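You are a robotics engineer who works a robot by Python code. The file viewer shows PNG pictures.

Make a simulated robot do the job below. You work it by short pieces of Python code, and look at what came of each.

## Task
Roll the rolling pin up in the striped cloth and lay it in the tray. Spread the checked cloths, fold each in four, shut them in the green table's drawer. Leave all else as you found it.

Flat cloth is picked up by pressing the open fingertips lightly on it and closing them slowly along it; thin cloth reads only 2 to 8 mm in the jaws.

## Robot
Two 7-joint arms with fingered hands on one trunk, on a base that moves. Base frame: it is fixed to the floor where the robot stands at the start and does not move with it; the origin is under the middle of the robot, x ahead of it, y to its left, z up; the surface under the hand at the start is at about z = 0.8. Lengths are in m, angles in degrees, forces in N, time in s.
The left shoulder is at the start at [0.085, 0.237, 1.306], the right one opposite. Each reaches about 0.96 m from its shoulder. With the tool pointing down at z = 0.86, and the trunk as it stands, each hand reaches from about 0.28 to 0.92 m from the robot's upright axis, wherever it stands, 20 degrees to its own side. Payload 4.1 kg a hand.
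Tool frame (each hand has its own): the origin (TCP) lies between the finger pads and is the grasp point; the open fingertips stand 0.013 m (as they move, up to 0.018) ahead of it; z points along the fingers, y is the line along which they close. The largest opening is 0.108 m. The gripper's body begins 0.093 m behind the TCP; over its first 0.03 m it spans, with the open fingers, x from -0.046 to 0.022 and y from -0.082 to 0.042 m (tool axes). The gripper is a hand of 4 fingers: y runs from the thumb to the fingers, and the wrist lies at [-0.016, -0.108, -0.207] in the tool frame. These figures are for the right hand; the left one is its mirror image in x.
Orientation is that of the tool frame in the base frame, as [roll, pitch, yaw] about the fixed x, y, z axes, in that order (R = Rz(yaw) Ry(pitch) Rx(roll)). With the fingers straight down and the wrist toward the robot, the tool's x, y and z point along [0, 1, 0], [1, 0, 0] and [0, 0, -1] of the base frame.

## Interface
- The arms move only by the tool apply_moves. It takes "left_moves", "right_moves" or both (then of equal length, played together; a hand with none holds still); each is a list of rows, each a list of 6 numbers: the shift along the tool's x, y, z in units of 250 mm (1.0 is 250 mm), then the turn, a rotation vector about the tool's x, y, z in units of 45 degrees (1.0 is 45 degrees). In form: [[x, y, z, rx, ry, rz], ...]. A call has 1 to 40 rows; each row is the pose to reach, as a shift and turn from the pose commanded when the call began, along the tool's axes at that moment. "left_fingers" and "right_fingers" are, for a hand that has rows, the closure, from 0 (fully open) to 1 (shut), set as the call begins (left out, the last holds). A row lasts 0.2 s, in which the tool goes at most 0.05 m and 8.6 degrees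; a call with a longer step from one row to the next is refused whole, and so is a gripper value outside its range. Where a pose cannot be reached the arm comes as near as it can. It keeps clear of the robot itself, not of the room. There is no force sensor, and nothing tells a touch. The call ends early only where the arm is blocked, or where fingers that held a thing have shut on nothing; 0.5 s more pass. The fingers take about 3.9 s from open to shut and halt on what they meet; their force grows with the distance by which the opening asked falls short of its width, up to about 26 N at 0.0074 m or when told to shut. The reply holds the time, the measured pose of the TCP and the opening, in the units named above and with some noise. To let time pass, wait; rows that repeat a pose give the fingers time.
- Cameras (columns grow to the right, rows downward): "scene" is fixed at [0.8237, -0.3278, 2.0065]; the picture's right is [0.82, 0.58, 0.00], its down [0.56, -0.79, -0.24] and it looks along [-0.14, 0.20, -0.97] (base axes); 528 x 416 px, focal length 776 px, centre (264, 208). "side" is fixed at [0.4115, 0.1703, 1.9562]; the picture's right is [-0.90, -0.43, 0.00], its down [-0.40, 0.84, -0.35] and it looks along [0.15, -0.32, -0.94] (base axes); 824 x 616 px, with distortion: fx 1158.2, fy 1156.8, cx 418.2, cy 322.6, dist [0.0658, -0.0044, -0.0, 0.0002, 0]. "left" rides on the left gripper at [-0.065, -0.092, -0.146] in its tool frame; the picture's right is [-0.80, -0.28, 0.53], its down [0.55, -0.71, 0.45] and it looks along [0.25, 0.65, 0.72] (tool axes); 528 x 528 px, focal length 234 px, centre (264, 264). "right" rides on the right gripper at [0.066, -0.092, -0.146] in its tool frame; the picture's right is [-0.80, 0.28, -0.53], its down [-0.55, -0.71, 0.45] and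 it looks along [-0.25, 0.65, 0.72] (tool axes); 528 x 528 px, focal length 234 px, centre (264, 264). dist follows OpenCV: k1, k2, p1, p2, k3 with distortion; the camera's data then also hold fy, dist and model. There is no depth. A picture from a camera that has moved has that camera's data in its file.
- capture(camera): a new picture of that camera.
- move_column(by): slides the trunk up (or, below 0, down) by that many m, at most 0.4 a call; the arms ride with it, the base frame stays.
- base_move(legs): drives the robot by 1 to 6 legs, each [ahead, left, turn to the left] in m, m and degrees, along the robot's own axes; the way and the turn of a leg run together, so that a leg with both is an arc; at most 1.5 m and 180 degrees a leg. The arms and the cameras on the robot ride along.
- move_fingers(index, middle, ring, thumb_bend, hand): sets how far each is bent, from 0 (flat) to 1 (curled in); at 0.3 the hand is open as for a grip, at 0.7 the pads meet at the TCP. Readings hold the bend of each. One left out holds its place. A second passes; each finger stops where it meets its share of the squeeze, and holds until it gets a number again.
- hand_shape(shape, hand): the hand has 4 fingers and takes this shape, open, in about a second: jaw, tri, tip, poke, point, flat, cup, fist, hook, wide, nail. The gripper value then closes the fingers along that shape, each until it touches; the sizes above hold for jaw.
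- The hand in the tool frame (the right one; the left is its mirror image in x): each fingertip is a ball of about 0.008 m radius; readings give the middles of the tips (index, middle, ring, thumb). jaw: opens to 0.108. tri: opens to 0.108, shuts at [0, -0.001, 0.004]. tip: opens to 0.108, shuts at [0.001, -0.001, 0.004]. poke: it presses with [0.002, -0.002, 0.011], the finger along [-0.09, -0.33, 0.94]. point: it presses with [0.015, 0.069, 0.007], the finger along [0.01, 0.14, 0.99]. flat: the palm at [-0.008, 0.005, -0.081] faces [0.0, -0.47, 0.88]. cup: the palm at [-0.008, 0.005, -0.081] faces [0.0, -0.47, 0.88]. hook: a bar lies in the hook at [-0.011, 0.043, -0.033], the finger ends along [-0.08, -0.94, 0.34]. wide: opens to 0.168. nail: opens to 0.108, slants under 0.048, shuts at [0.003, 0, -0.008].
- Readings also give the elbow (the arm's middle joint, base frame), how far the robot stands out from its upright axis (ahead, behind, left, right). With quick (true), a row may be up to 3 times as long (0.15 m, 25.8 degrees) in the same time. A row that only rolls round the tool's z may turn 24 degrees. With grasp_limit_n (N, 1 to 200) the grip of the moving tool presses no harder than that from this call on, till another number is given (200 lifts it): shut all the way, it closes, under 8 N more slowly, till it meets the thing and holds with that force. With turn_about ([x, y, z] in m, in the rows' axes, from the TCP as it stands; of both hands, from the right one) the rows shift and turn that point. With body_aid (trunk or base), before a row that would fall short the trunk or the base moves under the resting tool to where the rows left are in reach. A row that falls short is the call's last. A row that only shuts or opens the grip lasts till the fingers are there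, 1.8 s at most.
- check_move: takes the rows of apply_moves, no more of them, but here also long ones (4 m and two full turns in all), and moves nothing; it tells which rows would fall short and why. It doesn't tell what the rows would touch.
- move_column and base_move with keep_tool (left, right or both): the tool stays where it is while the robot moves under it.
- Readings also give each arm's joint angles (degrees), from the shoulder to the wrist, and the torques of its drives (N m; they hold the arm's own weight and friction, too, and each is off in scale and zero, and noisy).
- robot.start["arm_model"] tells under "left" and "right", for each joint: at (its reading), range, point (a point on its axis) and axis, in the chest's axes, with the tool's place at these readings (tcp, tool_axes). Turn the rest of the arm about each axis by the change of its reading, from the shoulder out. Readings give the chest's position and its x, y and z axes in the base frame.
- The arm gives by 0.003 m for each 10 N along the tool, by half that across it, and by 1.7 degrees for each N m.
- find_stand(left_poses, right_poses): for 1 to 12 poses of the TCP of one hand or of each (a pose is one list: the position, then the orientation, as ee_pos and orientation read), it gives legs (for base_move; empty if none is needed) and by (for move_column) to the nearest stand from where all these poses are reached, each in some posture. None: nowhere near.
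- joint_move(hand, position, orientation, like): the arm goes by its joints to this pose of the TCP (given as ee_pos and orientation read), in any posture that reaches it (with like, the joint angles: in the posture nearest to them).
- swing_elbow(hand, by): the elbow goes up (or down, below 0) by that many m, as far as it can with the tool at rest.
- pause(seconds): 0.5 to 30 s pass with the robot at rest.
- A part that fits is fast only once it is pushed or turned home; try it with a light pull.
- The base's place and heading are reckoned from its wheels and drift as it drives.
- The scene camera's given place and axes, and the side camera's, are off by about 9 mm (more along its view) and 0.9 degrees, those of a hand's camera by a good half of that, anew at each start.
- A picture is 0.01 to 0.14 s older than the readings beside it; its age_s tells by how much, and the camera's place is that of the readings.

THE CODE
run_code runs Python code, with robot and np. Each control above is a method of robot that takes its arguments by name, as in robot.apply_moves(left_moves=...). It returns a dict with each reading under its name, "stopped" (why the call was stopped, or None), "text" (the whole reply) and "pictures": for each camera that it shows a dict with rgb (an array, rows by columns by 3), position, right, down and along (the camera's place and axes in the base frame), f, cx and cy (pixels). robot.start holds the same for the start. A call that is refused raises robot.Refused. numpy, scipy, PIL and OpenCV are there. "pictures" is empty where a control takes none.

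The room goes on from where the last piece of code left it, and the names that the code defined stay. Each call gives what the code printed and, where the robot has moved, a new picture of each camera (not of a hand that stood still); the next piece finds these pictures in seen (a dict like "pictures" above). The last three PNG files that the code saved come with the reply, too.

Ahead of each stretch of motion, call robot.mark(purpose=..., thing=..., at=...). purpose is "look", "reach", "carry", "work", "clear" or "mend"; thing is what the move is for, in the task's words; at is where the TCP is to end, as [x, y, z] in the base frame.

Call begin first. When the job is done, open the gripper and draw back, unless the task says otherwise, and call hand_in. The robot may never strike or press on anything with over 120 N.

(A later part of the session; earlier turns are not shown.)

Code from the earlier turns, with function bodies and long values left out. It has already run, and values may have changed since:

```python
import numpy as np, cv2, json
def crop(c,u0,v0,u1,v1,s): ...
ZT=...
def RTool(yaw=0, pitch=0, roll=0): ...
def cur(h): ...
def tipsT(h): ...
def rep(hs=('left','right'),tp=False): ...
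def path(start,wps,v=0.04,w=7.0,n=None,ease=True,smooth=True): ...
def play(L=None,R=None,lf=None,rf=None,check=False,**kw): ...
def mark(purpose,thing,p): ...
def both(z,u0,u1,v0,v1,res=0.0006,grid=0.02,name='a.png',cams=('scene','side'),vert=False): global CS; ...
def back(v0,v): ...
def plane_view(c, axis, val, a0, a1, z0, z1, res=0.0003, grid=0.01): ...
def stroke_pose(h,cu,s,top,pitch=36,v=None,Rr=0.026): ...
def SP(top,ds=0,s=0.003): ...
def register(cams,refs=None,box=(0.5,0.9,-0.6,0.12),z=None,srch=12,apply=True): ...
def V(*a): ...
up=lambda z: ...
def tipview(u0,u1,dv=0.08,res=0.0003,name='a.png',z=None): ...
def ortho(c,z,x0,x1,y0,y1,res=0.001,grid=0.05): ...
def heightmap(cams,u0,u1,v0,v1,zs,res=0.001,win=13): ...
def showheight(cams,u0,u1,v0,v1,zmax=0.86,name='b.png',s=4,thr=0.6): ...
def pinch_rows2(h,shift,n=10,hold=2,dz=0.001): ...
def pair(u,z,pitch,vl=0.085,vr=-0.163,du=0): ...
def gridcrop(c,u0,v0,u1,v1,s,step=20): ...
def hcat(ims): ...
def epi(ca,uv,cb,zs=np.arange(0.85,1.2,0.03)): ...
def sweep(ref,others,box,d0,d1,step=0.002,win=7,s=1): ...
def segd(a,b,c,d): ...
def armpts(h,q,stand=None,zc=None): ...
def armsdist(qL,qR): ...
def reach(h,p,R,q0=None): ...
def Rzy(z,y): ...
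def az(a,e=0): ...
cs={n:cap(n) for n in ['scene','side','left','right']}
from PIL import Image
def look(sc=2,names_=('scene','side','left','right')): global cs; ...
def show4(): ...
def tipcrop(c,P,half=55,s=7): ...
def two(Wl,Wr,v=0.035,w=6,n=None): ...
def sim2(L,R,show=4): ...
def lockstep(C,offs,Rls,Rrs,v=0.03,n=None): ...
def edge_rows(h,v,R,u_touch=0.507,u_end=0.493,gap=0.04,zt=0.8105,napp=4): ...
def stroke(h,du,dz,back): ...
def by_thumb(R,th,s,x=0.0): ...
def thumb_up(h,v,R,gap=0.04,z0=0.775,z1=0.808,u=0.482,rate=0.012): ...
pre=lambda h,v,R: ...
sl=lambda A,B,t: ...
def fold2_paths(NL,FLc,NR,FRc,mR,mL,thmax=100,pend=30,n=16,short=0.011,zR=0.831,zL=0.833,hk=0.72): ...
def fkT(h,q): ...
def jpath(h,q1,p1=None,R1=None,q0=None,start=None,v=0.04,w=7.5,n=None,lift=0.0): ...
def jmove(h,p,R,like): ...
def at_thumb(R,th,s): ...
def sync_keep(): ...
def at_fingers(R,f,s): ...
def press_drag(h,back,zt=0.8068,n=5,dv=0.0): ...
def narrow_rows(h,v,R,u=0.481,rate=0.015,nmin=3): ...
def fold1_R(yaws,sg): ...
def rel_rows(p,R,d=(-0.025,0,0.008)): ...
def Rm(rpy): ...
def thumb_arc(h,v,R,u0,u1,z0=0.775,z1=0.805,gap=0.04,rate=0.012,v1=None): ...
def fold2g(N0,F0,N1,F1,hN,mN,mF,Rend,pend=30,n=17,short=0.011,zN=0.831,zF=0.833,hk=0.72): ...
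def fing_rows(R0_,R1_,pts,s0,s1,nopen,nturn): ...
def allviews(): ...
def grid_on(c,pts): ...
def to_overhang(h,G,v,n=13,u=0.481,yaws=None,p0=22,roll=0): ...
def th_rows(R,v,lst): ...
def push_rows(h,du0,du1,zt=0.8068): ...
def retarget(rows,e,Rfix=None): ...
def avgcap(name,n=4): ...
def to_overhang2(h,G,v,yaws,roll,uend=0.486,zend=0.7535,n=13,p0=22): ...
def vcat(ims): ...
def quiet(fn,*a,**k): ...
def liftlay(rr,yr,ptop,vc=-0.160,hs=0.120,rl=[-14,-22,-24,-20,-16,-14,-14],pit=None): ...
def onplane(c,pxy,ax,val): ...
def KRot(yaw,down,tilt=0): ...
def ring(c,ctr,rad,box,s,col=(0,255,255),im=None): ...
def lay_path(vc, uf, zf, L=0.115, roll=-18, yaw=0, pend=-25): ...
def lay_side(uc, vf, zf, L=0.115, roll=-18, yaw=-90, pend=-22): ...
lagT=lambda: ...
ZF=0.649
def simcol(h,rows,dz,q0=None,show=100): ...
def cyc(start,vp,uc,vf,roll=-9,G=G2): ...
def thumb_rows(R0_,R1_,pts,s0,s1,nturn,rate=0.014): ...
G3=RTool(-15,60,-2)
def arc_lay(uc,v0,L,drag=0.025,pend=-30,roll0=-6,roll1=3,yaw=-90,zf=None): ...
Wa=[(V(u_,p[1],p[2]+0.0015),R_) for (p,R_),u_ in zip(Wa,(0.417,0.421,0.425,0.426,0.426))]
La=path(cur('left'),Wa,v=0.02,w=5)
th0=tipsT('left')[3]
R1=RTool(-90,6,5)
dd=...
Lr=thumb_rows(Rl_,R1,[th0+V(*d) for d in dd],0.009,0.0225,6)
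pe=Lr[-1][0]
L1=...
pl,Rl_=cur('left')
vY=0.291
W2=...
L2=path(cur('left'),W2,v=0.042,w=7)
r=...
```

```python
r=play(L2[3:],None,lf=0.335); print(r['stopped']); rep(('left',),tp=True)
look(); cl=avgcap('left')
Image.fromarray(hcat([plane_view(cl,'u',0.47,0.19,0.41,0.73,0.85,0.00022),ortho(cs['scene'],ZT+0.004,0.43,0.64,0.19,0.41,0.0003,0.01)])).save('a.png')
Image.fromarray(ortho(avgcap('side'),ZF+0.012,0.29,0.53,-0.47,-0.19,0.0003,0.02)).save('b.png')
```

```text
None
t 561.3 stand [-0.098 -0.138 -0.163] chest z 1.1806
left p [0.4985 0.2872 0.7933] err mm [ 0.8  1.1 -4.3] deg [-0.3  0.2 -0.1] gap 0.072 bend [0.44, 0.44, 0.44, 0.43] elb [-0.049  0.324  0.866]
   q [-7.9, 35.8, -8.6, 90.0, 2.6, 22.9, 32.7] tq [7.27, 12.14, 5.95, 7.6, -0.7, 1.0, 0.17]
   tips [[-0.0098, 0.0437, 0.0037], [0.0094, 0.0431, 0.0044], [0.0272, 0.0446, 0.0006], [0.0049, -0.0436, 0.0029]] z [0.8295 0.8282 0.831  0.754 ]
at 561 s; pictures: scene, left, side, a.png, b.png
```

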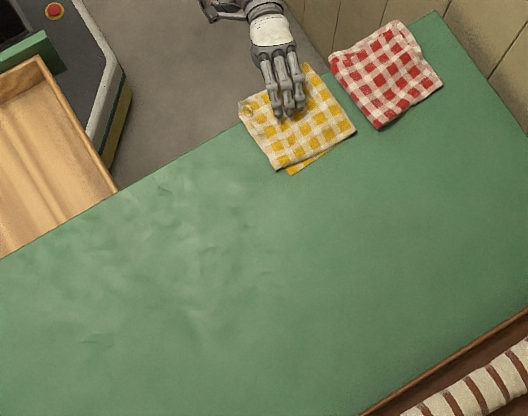

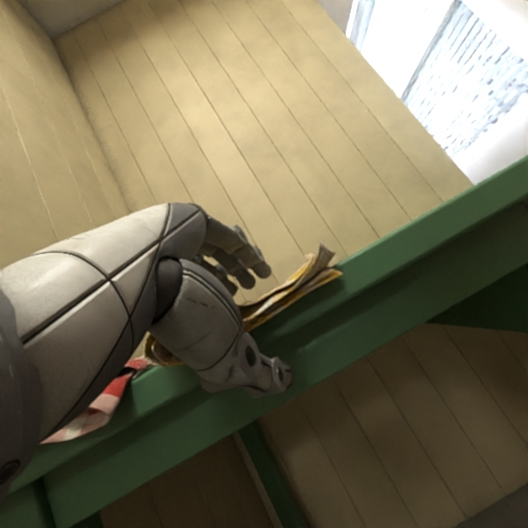

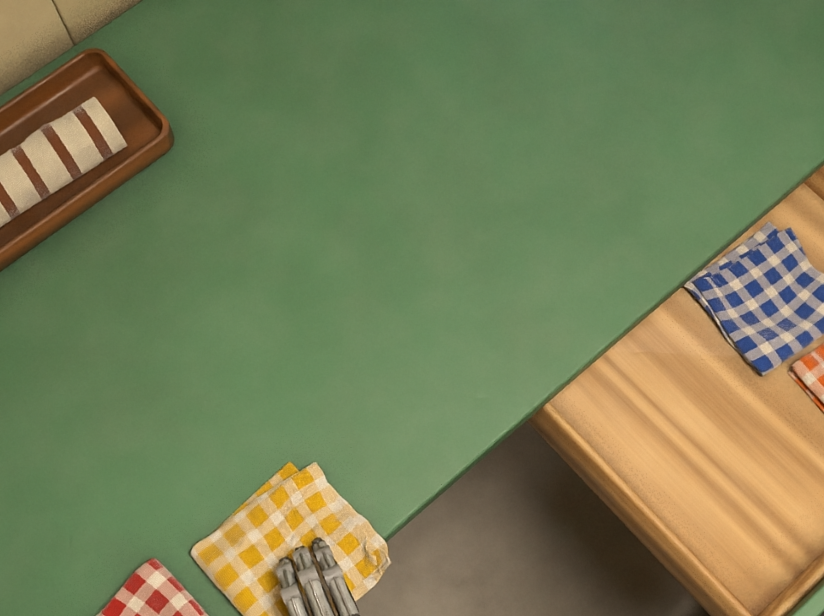

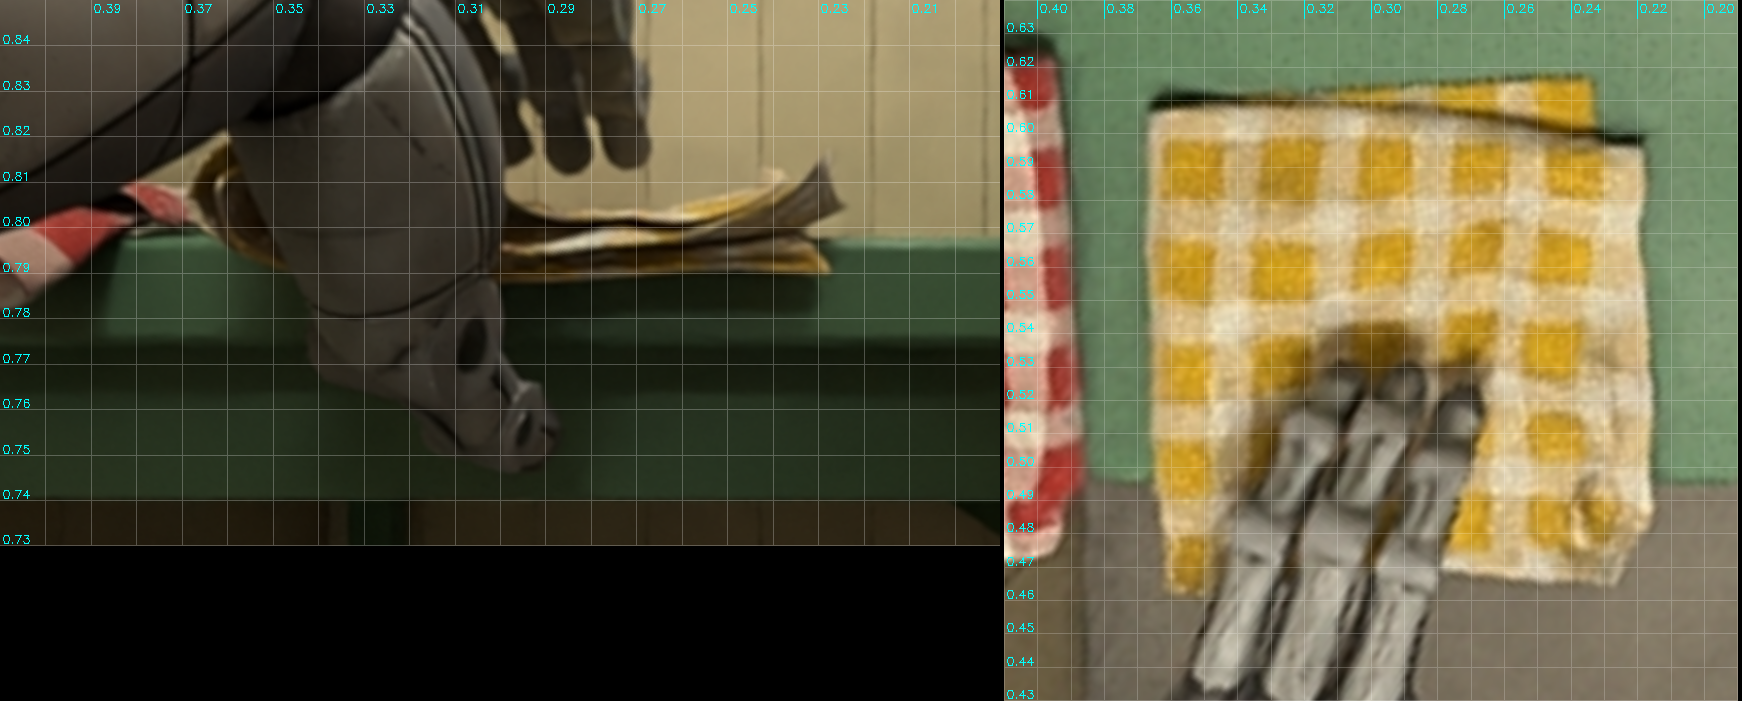

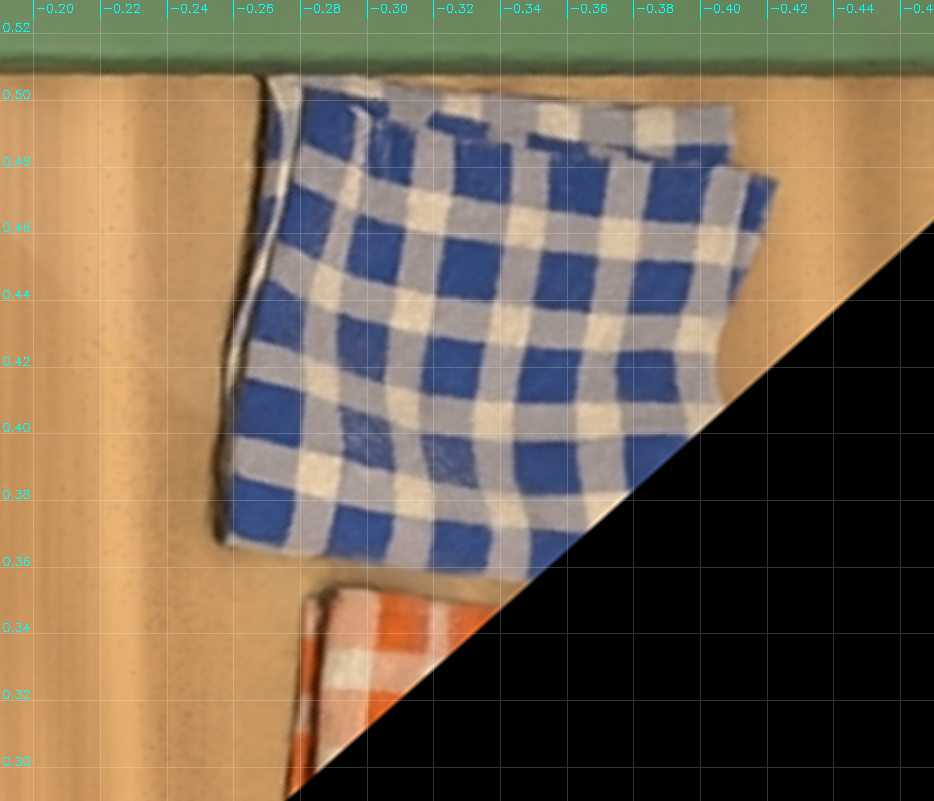

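```python
Lr=thumb_arc('left',vY-0.001,G3,0.4795,0.479,z0=0.759,z1=0.8115,gap=0.072,rate=0.0115)
mark('reach','yellow checked cloth',Lr[-1][0])
r=play(Lr,None,lf=1,grasp_limit_n=7); print(r['stopped']); rep(('left',),tp=True)
look()
Image.fromarray(hcat([crop(cs['left'],120,200,420,440,3),ortho(cs['scene'],ZT+0.004,0.43,0.64,0.19,0.41,0.0003,0.01)])).save('c.png')
```

```text
None
t 565.6 stand [-0.098 -0.139 -0.163] chest z 1.1806
left p [0.4801 0.2909 0.8139] err mm [ 0.7  0.9 -4.3] deg [-0.2  0.2 -0.1] gap 0.0 bend [0.7, 0.71, 0.72, 0.68] elb [-0.071  0.332  0.874]
   q [-11.2, 37.2, -6.9, 95.2, 2.4, 20.8, 34.0] tq [5.87, 12.23, 6.12, 7.0, -0.57, 0.81, 0.2]
   tips [[-0.0078, 0.0026, 0.0055], [0.0102, 0.0031, 0.0049], [0.027, 0.0014, 0.0001], [0.0003, -0.0144, 0.0044]] z [0.8136 0.8139 0.8145 0.7992]
at 566 s; pictures: scene, left, side, c.png
```

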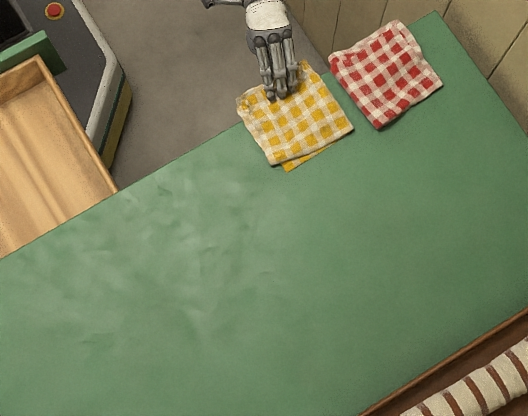

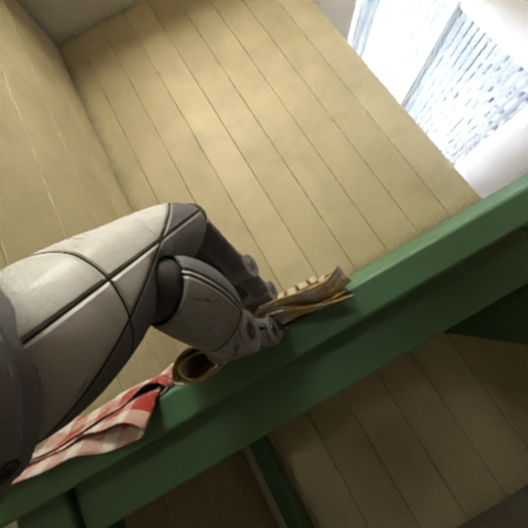

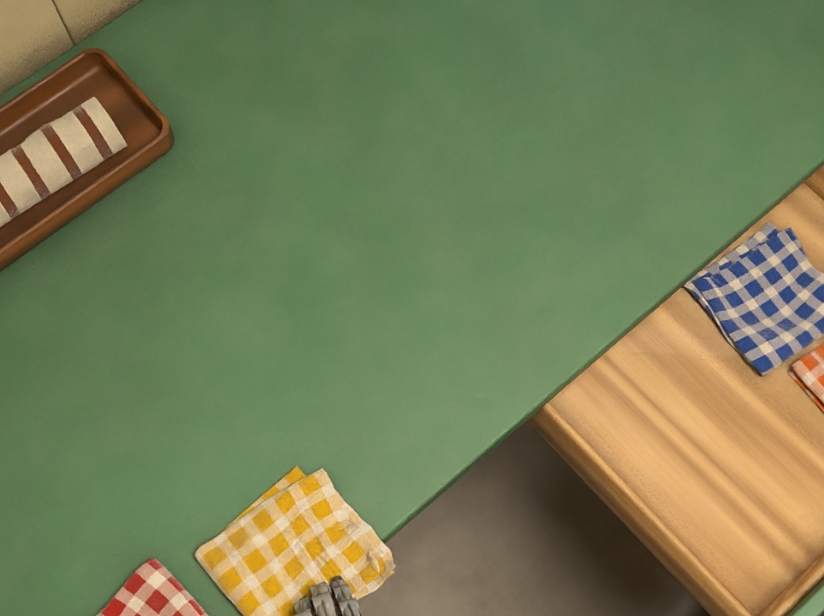

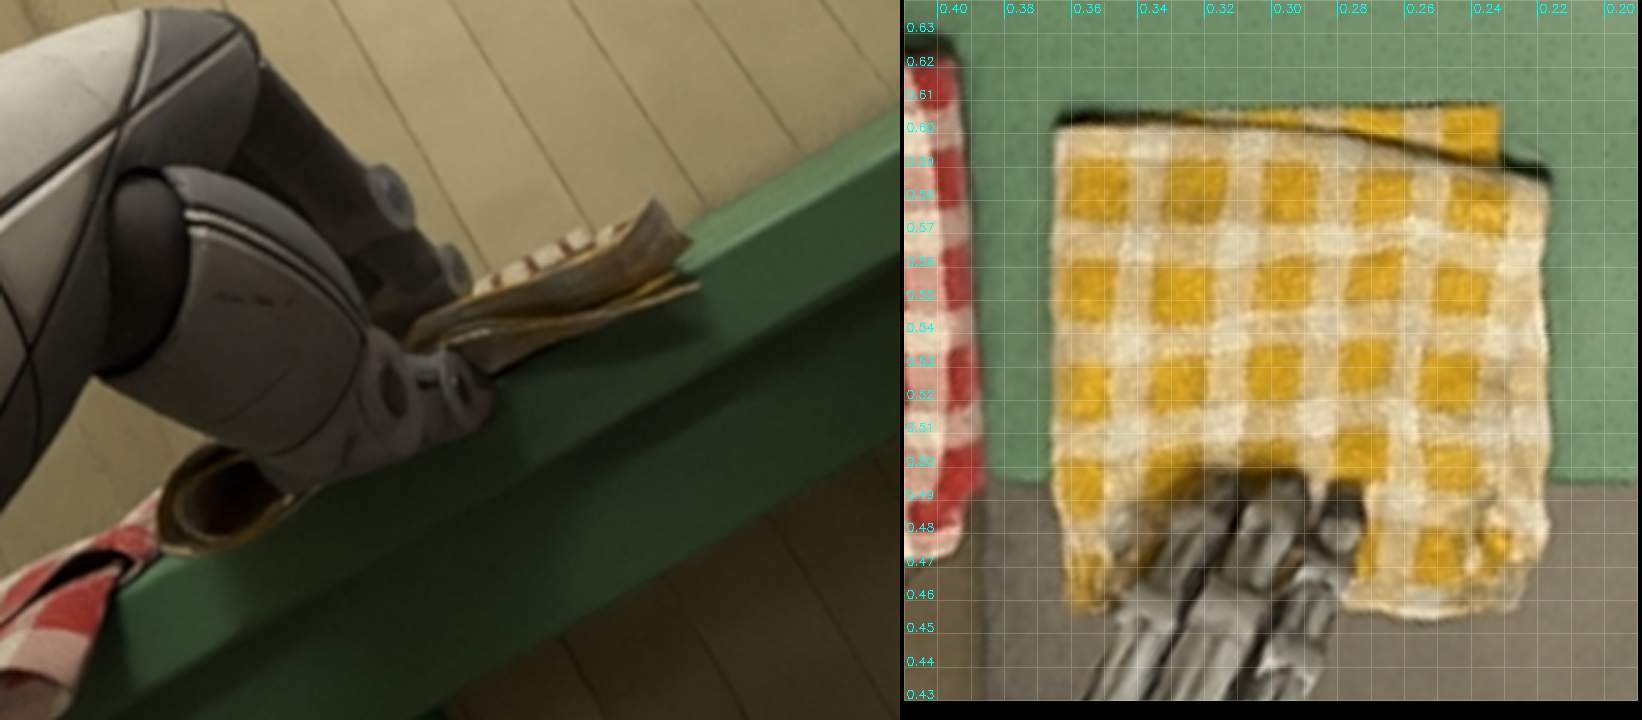

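```python
Wc=[(V(0.488,0.288,0.863),RTool(-13,48,-4)),(V(0.498,0.272,0.925),RTool(-14,26,-8)),(V(0.475,0.20,0.95),RTool(-28,10,-9)),(V(0.43,0.06,0.93),RTool(-62,3,-8)),(V(0.410,-0.05,0.875),RTool(-85,-1,-6)),(V(0.410,-0.070,0.83),RTool(-90,-3,-6)),(V(0.410,-0.070,0.797),RTool(-90,-4,-6))]
Lc=path(cur('left'),Wc,v=0.032,w=7); print(len(Lc))
Wa=arc_lay(0.416,-0.070,0.121,drag=0.010,pend=-30,roll1=4)
Wa=[(V(u_,p[1],p[2]+0.002),R_) for (p,R_),u_ in zip(Wa,(0.412,0.417,0.422,0.425,0.425))]
La=path(Lc[-1],Wa,v=0.02,w=5)
r=play(Lc+La,None,check=True)
sim2(Lc+La,None,show=2)
```

```text
21
every row is in reach
left fingertips at the last pose, as now bent (base frame): [[0.304, -0.352, 0.672], [0.32, -0.359, 0.673], [0.335, -0.367, 0.68], [0.317, -0.342, 0.682]]
0 [0.482 0.29  0.833] err 0.000 [-11  41  -7 100   2  14  38] elb [-0.071  0.348  0.889]
2 [0.491 0.286 0.881] err 0.000 [ -9  58 -12 110   7  -5  50] elb [-0.048  0.422  0.97 ]
4 [0.498 0.275 0.919] err 0.000 [  1  79 -24 116  20 -14  60] elb [0.002 0.473 1.093]
6 [0.489 0.242 0.942] err 0.000 [ 29  94 -53 121  44 -13  51] elb [0.054 0.476 1.206]
8 [0.471 0.188 0.95 ] err 0.000 [ 55  93 -72 126  74 -23  27] elb [0.093 0.464 1.239]
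10 [0.452 0.133 0.944] err 0.000 [ 61  89 -73 128  87 -29  11] elb [0.127 0.453 1.233]
12 [0.434 0.075 0.933] err 0.000 [ 65  81 -74 128  93 -35   1] elb [0.171 0.435 1.217]
14 [0.42  0.016 0.916] err 0.000 [ 67  72 -75 127  93 -40  -4] elb [0.22  0.405 1.197]
16 [ 0.411 -0.038  0.886] err 0.000 [ 68  62 -77 124  91 -44  -9] elb [0.266 0.363 1.171]
18 [ 0.41  -0.07   0.833] err 0.000 [ 68  53 -81 118  90 -45 -16] elb [0.296 0.322 1.138]
20 [ 0.41  -0.07   0.797] err 0.000 [ 65  51 -83 115  87 -44 -16] elb [0.298 0.314 1.117]
22 [ 0.413 -0.076  0.774] err 0.000 [ 65  48 -85 112  84 -44 -16] elb [0.303 0.301 1.104]
24 [ 0.417 -0.112  0.77 ] err 0.000 [ 67  42 -86 110  78 -47  -8] elb [0.323 0.264 1.099]
26 [ 0.421 -0.145  0.756] err 0.000 [ 69  35 -89 106  73 -51  -2] elb [0.34  0.218 1.09 ]
28 [ 0.424 -0.173  0.732] err 0.000 [ 70  27 -92 100  69 -55   1] elb [0.351 0.167 1.08 ]
30 [ 0.425 -0.192  0.701] err 0.000 [ 71  20 -95  93  66 -58   3] elb [0.352 0.119 1.065]
32 [ 0.425 -0.197  0.68 ] err 0.000 [ 70  16 -97  89  65 -59   3] elb [0.349 0.096 1.055]
min arm dist 0.338
at 566 s; pictures: scene, side
```

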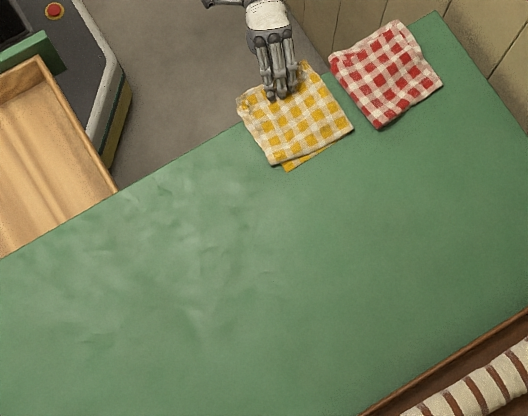

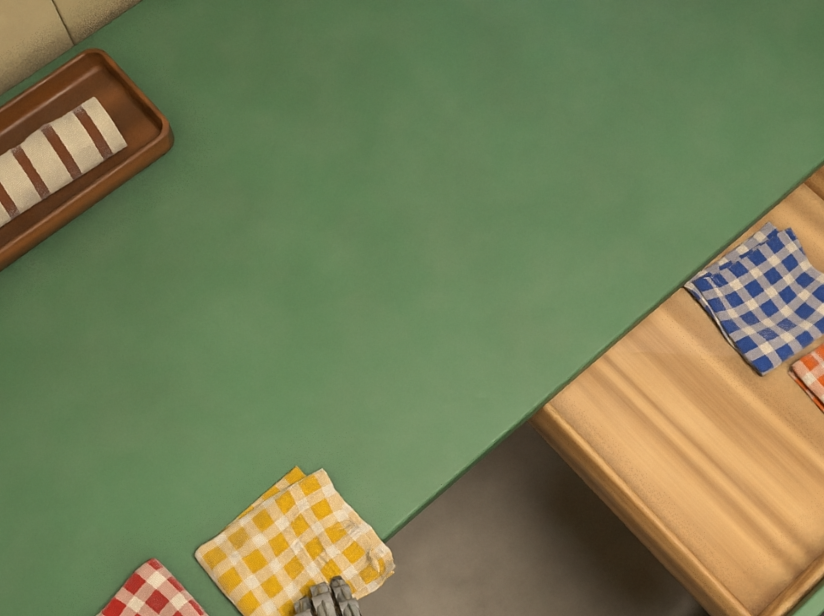

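```python
Wc=[(V(0.488,0.288,0.863),RTool(-13,50,-4)),(V(0.498,0.268,0.925),RTool(-12,34,-7)),(V(0.475,0.19,0.95),RTool(-20,20,-8)),(V(0.43,0.06,0.93),RTool(-55,6,-8)),(V(0.410,-0.05,0.875),RTool(-84,-1,-6)),(V(0.410,-0.070,0.83),RTool(-90,-3,-6)),(V(0.410,-0.070,0.797),RTool(-90,-4,-6))]
Lc=path(cur('left'),Wc,v=0.032,w=7); print(len(Lc))
sim2(Lc,None,show=3)
r=play(Lc,None,check=True)
if 'every row is in reach' in r['text']:
    mark('carry','yellow checked cloth',Lc[-1][0])
    r=play(Lc,None,lf=1,grasp_limit_n=12); print(r['stopped']); rep(('left',),tp=True)
    look(); cl=avgcap('left')
    Image.fromarray(hcat([crop(cl,130,170,450,490,3),crop(cs['side'],500,300,724,560,4)])).save('c.png')
```

```text
21
0 [0.483 0.29  0.835] err 0.000 [-11  41  -7 100   2  14  37] elb [-0.071  0.348  0.889]
3 [0.498 0.273 0.918] err 0.000 [ -5  67 -15 116  12 -14  56] elb [-0.024  0.451  1.023]
6 [0.478 0.199 0.949] err 0.000 [ 14  86 -35 127  31 -24  59] elb [0.04  0.477 1.144]
9 [0.452 0.127 0.944] err 0.000 [ 40  88 -57 132  58 -26  35] elb [0.097 0.466 1.187]
12 [0.43  0.059 0.93 ] err 0.000 [ 55  79 -65 131  82 -36  11] elb [0.165 0.439 1.185]
15 [ 0.413 -0.021  0.898] err 0.000 [ 61  65 -69 127  87 -45  -2] elb [0.24  0.386 1.152]
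18 [ 0.41  -0.07   0.832] err 0.000 [ 63  52 -75 117  88 -50 -16] elb [0.289 0.325 1.113]
20 [ 0.41  -0.07   0.797] err 0.000 [ 61  50 -77 115  85 -49 -17] elb [0.289 0.317 1.094]
min arm dist 0.406
every row is in reach
left fingertips at the last pose, as now bent (base frame): [[0.339, -0.231, 0.79], [0.356, -0.238, 0.789], [0.372, -0.243, 0.792], [0.353, -0.218, 0.792]]
None
t 570.5 stand [-0.098 -0.139 -0.163] chest z 1.1811
left p [ 0.4104 -0.0685  0.7942] err mm [ 0.4  1.5 -2.8] deg [-0.3  0.2 -0.1] gap 0.0 bend [0.7, 0.71, 0.72, 0.68] elb [0.291 0.32  1.089]
   q [60.3, 49.6, -76.8, 114.9, 84.8, -49.2, -16.8] tq [22.59, 6.89, 8.49, 2.24, -0.76, 0.83, 0.19]
   tips [[-0.0081, 0.003, 0.0041], [0.01, 0.0025, 0.0053], [0.027, 0.0014, 0.0001], [0.0003, -0.0128, 0.004]] z [0.7908 0.7877 0.7911 0.791 ]
at 571 s; pictures: scene, left, side, c.png
```

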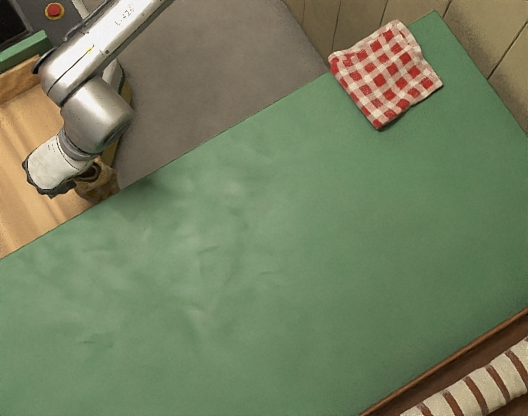

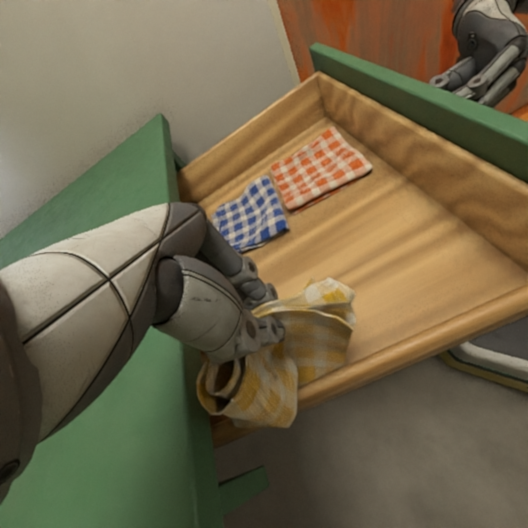

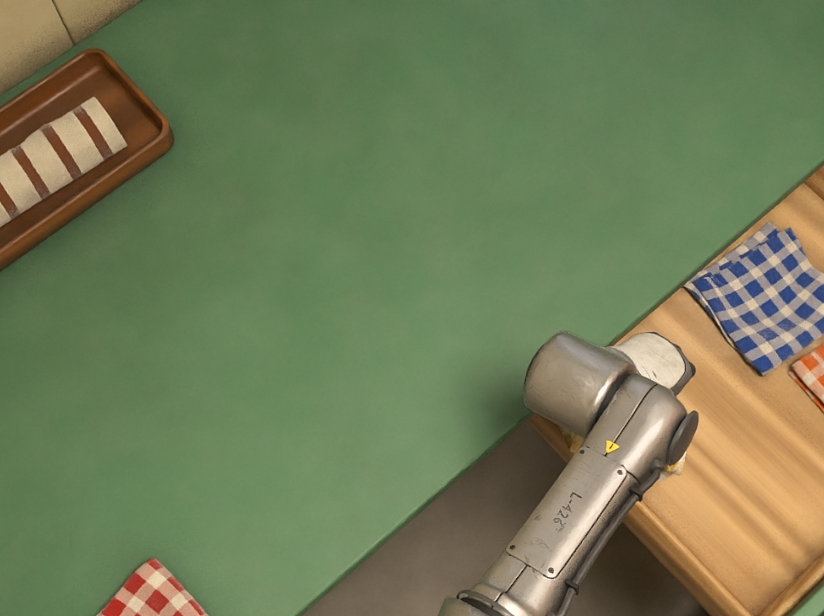

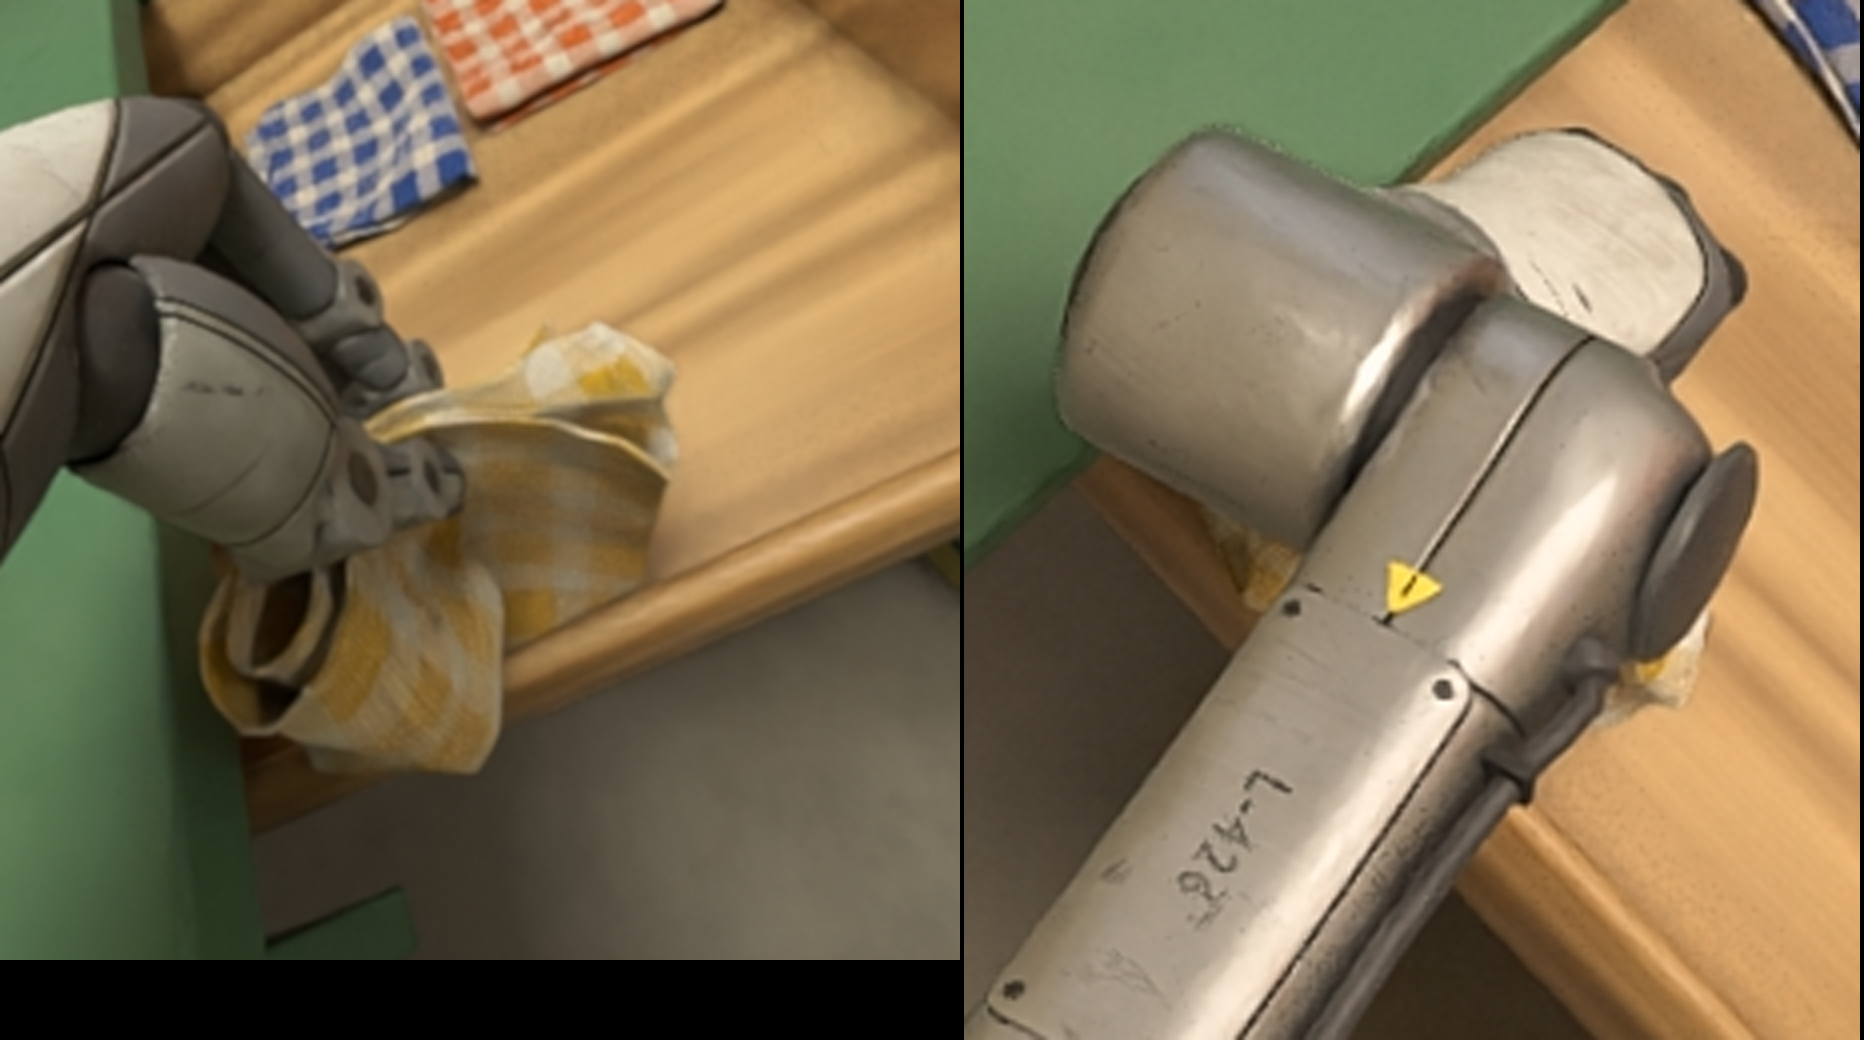

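```python
Lr=path(cur('left'),[(V(0.410,-0.082,0.818),RTool(-90,-6,-5)),(V(0.410,-0.108,0.815),RTool(-90,-8,-4))],v=0.014,w=5); print(len(Lr))
mark('mend','yellow checked cloth',Lr[-1][0])
r=play(Lr,None); print(r['stopped']); rep(('left',),tp=True)
look(); cl=avgcap('left')
Image.fromarray(hcat([crop(cl,130,170,450,490,3),crop(avgcap('scene'),0,110,150,260,6)])).save('c.png')
```

```text
6
None
t 572.5 stand [-0.098 -0.138 -0.163] chest z 1.1811
left p [ 0.4105 -0.1069  0.8124] err mm [ 0.5  1.1 -2.6] deg [-0.4  0.2  0. ] gap 0.0 bend [0.7, 0.71, 0.72, 0.68] elb [0.314 0.286 1.094]
   q [64.1, 44.6, -78.0, 115.8, 78.4, -53.3, -7.2] tq [22.25, 6.55, 8.87, 2.44, -0.89, 0.72, 0.13]
   tips [[-0.0081, 0.003, 0.0041], [0.01, 0.0025, 0.0053], [0.027, 0.0014, 0.0001], [0.0003, -0.0128, 0.004]] z [0.8085 0.8061 0.8101 0.8101]
at 573 s; pictures: scene, left, side, c.png
```

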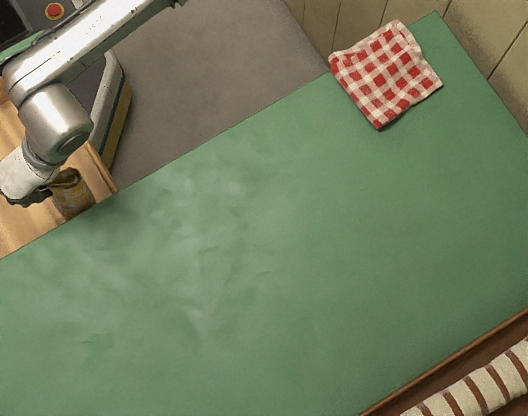

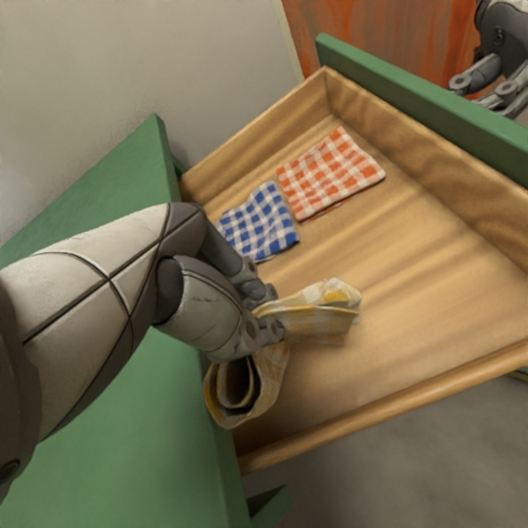

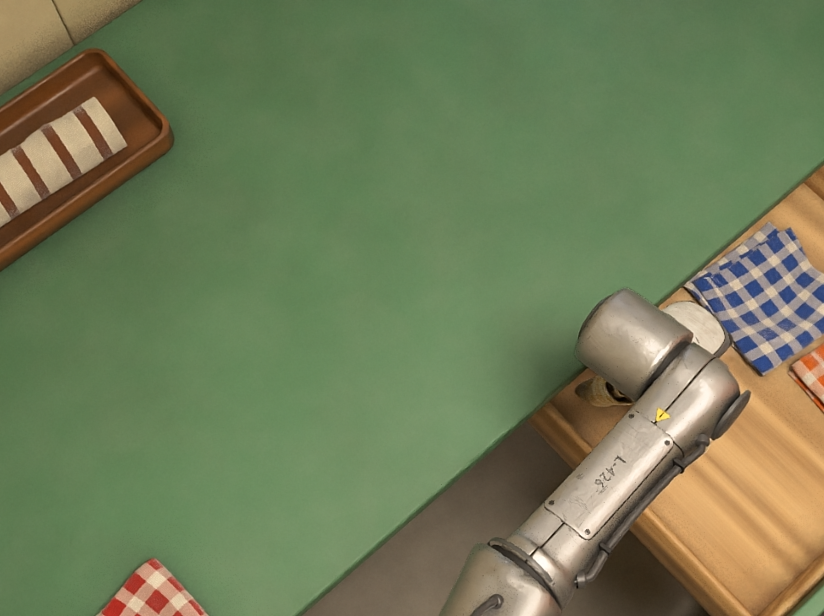

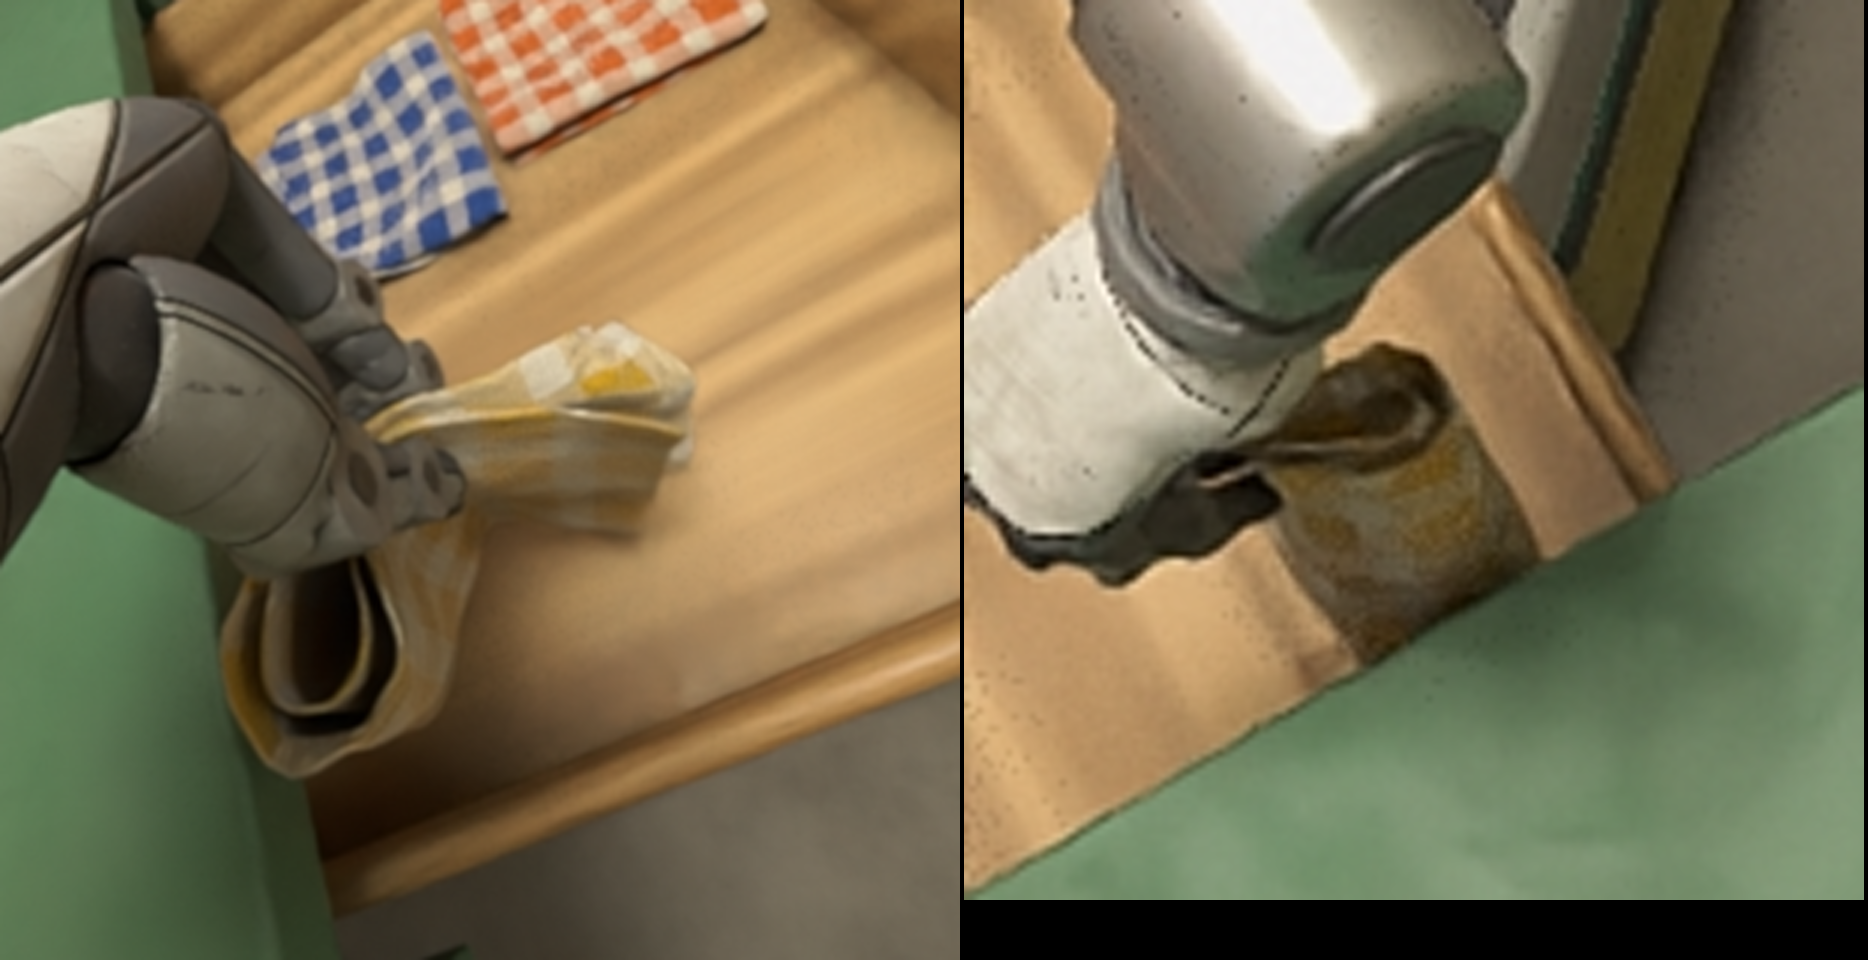

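```python
Wa=arc_lay(0.416,-0.082,0.121,drag=0.010,pend=-30,roll0=-4,roll1=4)
Wa=[(V(u_,p[1],p[2]+0.003),R_) for (p,R_),u_ in zip(Wa,(0.412,0.417,0.422,0.425,0.425))]
La=path(cur('left'),[(V(0.411,-0.088,0.797),RTool(-90,-6,-4))]+Wa,v=0.02,w=5); print(len(La))
r=play(La,None,check=True)
if 'every row is in reach' in r['text']:
    mark('carry','yellow checked cloth',La[-1][0])
    r=play(La,None); print(r['stopped']); rep(('left',),tp=True)
    look(); cl=avgcap('left')
    Image.fromarray(hcat([crop(cl,150,220,450,528,3),ortho(cl,ZF+0.016,0.29,0.53,-0.30,-0.02,0.0003,0.02)])).save('c.png')
```

```text
13
every row is in reach
left fingertips at the last pose, as now bent (base frame): [[0.299, -0.363, 0.674], [0.316, -0.37, 0.675], [0.33, -0.378, 0.681], [0.312, -0.354, 0.683]]
None
t 576.3 stand [-0.098 -0.138 -0.163] chest z 1.1818
left p [ 0.4253 -0.2094  0.6789] err mm [ 0.3 -0.  -2.4] deg [ 0.   0.2 -0.3] gap 0.0 bend [0.7, 0.71, 0.72, 0.68] elb [0.34  0.092 1.029]
   q [66.2, 13.4, -92.3, 86.8, 62.2, -63.9, 0.3] tq [22.24, 3.11, 7.7, 2.65, -1.15, 0.43, 0.06]
   tips [[-0.0081, 0.003, 0.0041], [0.01, 0.0025, 0.0053], [0.027, 0.0014, 0.0001], [0.0003, -0.0128, 0.004]] z [0.6734 0.6736 0.6797 0.6819]
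at 576 s; pictures: scene, left, side, c.png
```

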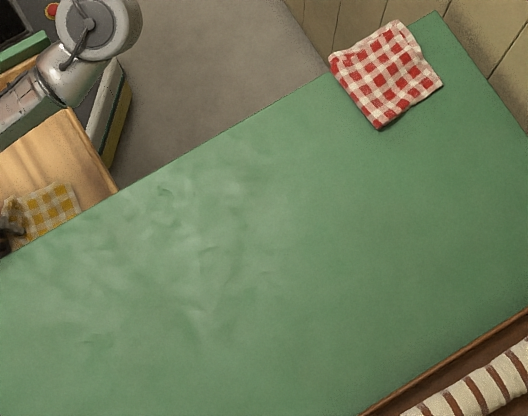

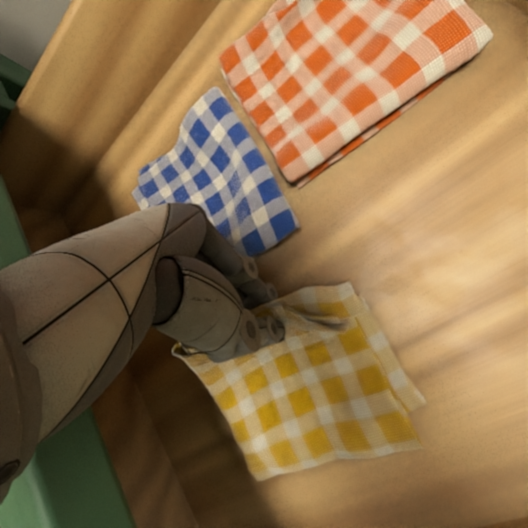

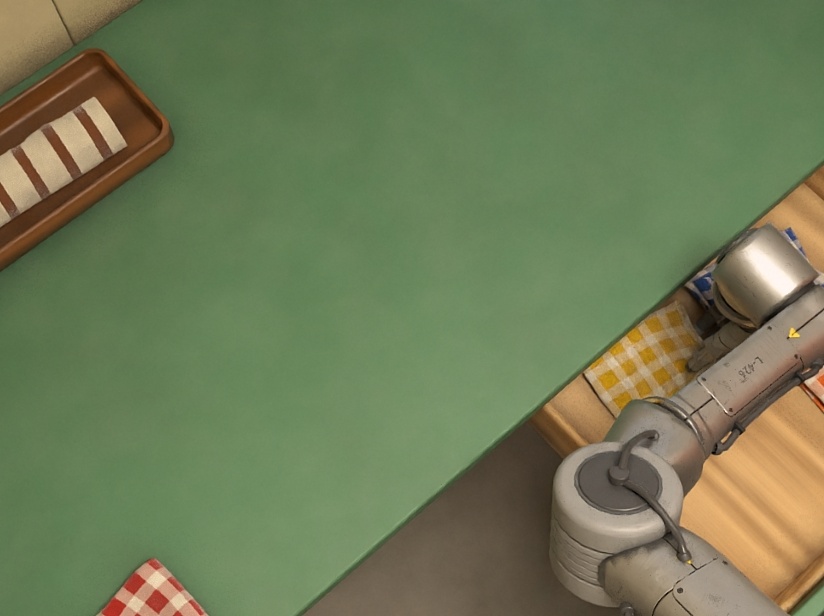

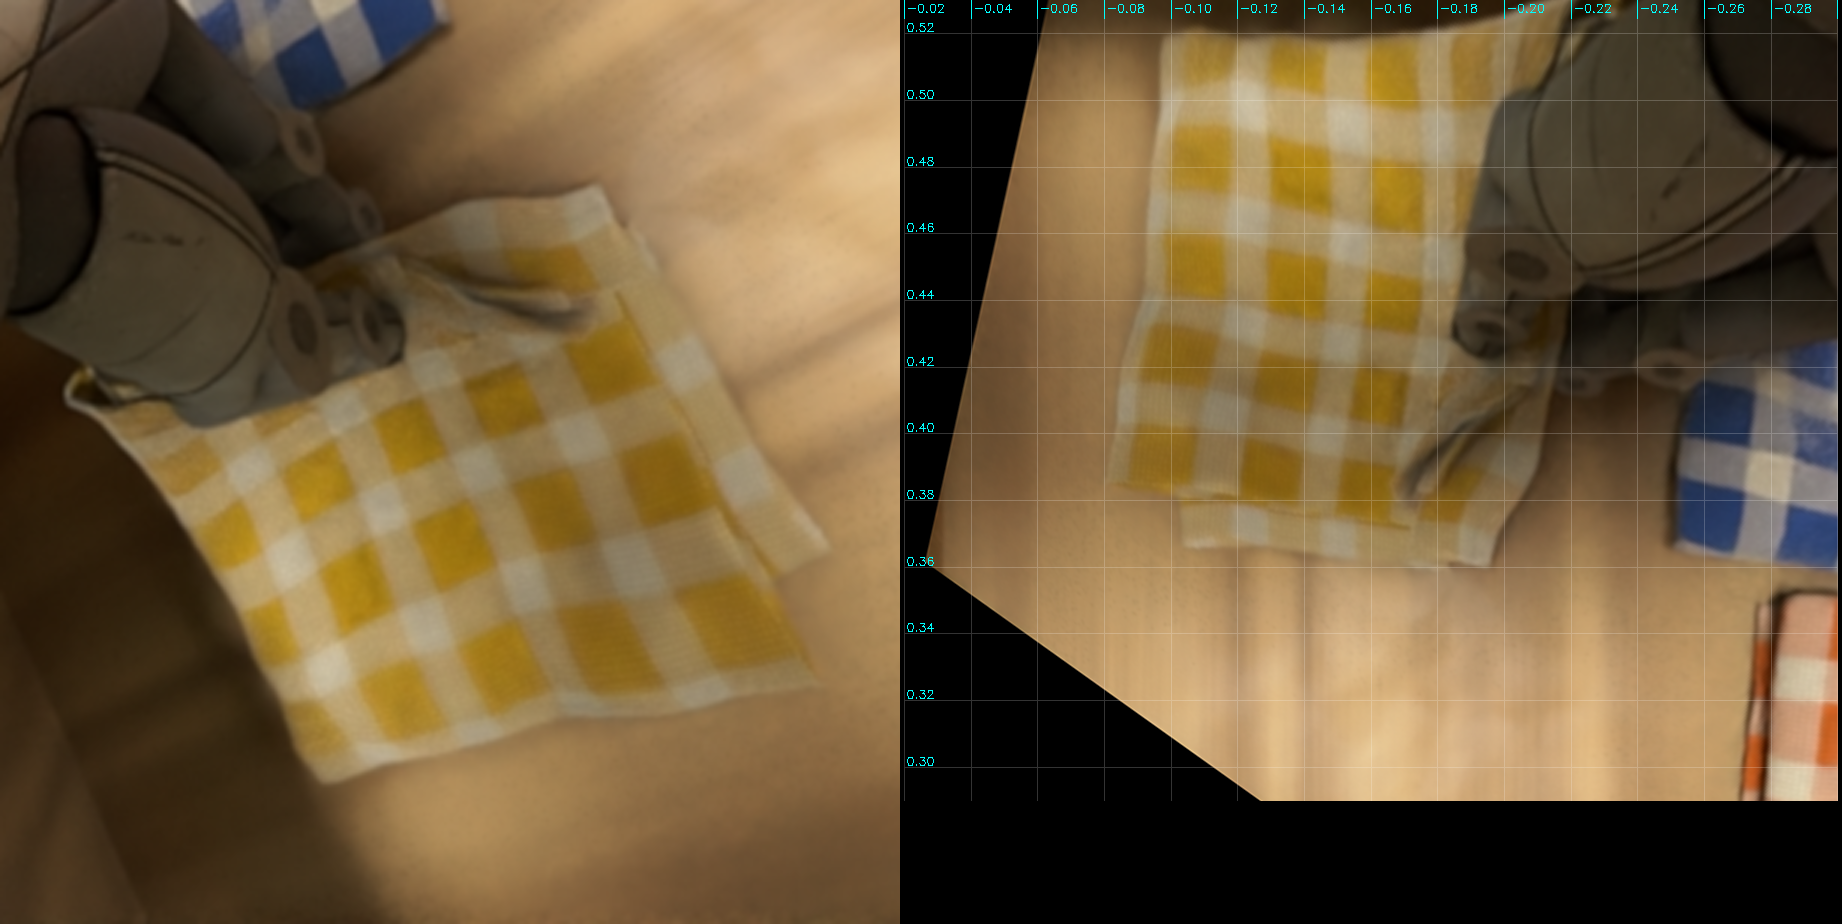

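```python
rep(tp=True); print(np.round(tipsT('left'),4))
look()
Image.fromarray(cs['side']['rgb']).save('a.png')
Image.fromarray(np.hstack([cs['left']['rgb'],cs['right']['rgb']])).save('b.png')
both(0.655,0.12,0.56,-0.52,0.04,res=0.0007,grid=0.02,name='c.png')
```

```text
t 576.3 stand [-0.098 -0.138 -0.163] chest z 1.1818
left p [ 0.4253 -0.2094  0.6789] err mm [ 0.3 -0.  -2.4] deg [ 0.   0.2 -0.3] gap 0.0 bend [0.7, 0.71, 0.72, 0.68] elb [0.34  0.092 1.029]
   q [66.2, 13.4, -92.3, 86.8, 62.2, -63.9, 0.3] tq [22.24, 3.11, 7.7, 2.65, -1.15, 0.43, 0.06]
   tips [[-0.0081, 0.003, 0.0041], [0.01, 0.0025, 0.0053], [0.027, 0.0014, 0.0001], [0.0003, -0.0128, 0.004]] z [0.6734 0.6736 0.6797 0.6819]
right p [ 0.1402 -0.2562  0.7005] err mm [-0.1  0.6  0.3] deg [ 0.1 -0.2  0.1] gap 0.011 bend [0.62, 0.7, 0.7, 0.65] elb [-0.312 -0.475  0.935]
   q [-48.7, 23.2, -33.8, 108.8, -35.6, 29.9, -61.0] tq [-7.41, 2.78, -0.86, 5.35, -0.55, 1.13, 0.21]
   tips [[0.0098, 0.0178, 0.0036], [-0.0116, 0.0087, 0.0034], [-0.0271, 0.0064, -0.0001], [0.0015, -0.0111, 0.0025]] z [0.6903 0.7114 0.7273 0.6986]
[[ 0.4175 -0.2097  0.6734]
 [ 0.4356 -0.2093  0.6736]
 [ 0.4522 -0.2117  0.6797]
 [ 0.4259 -0.1964  0.6819]]
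at 576 s; pictures: a.png, b.png, c.png
```

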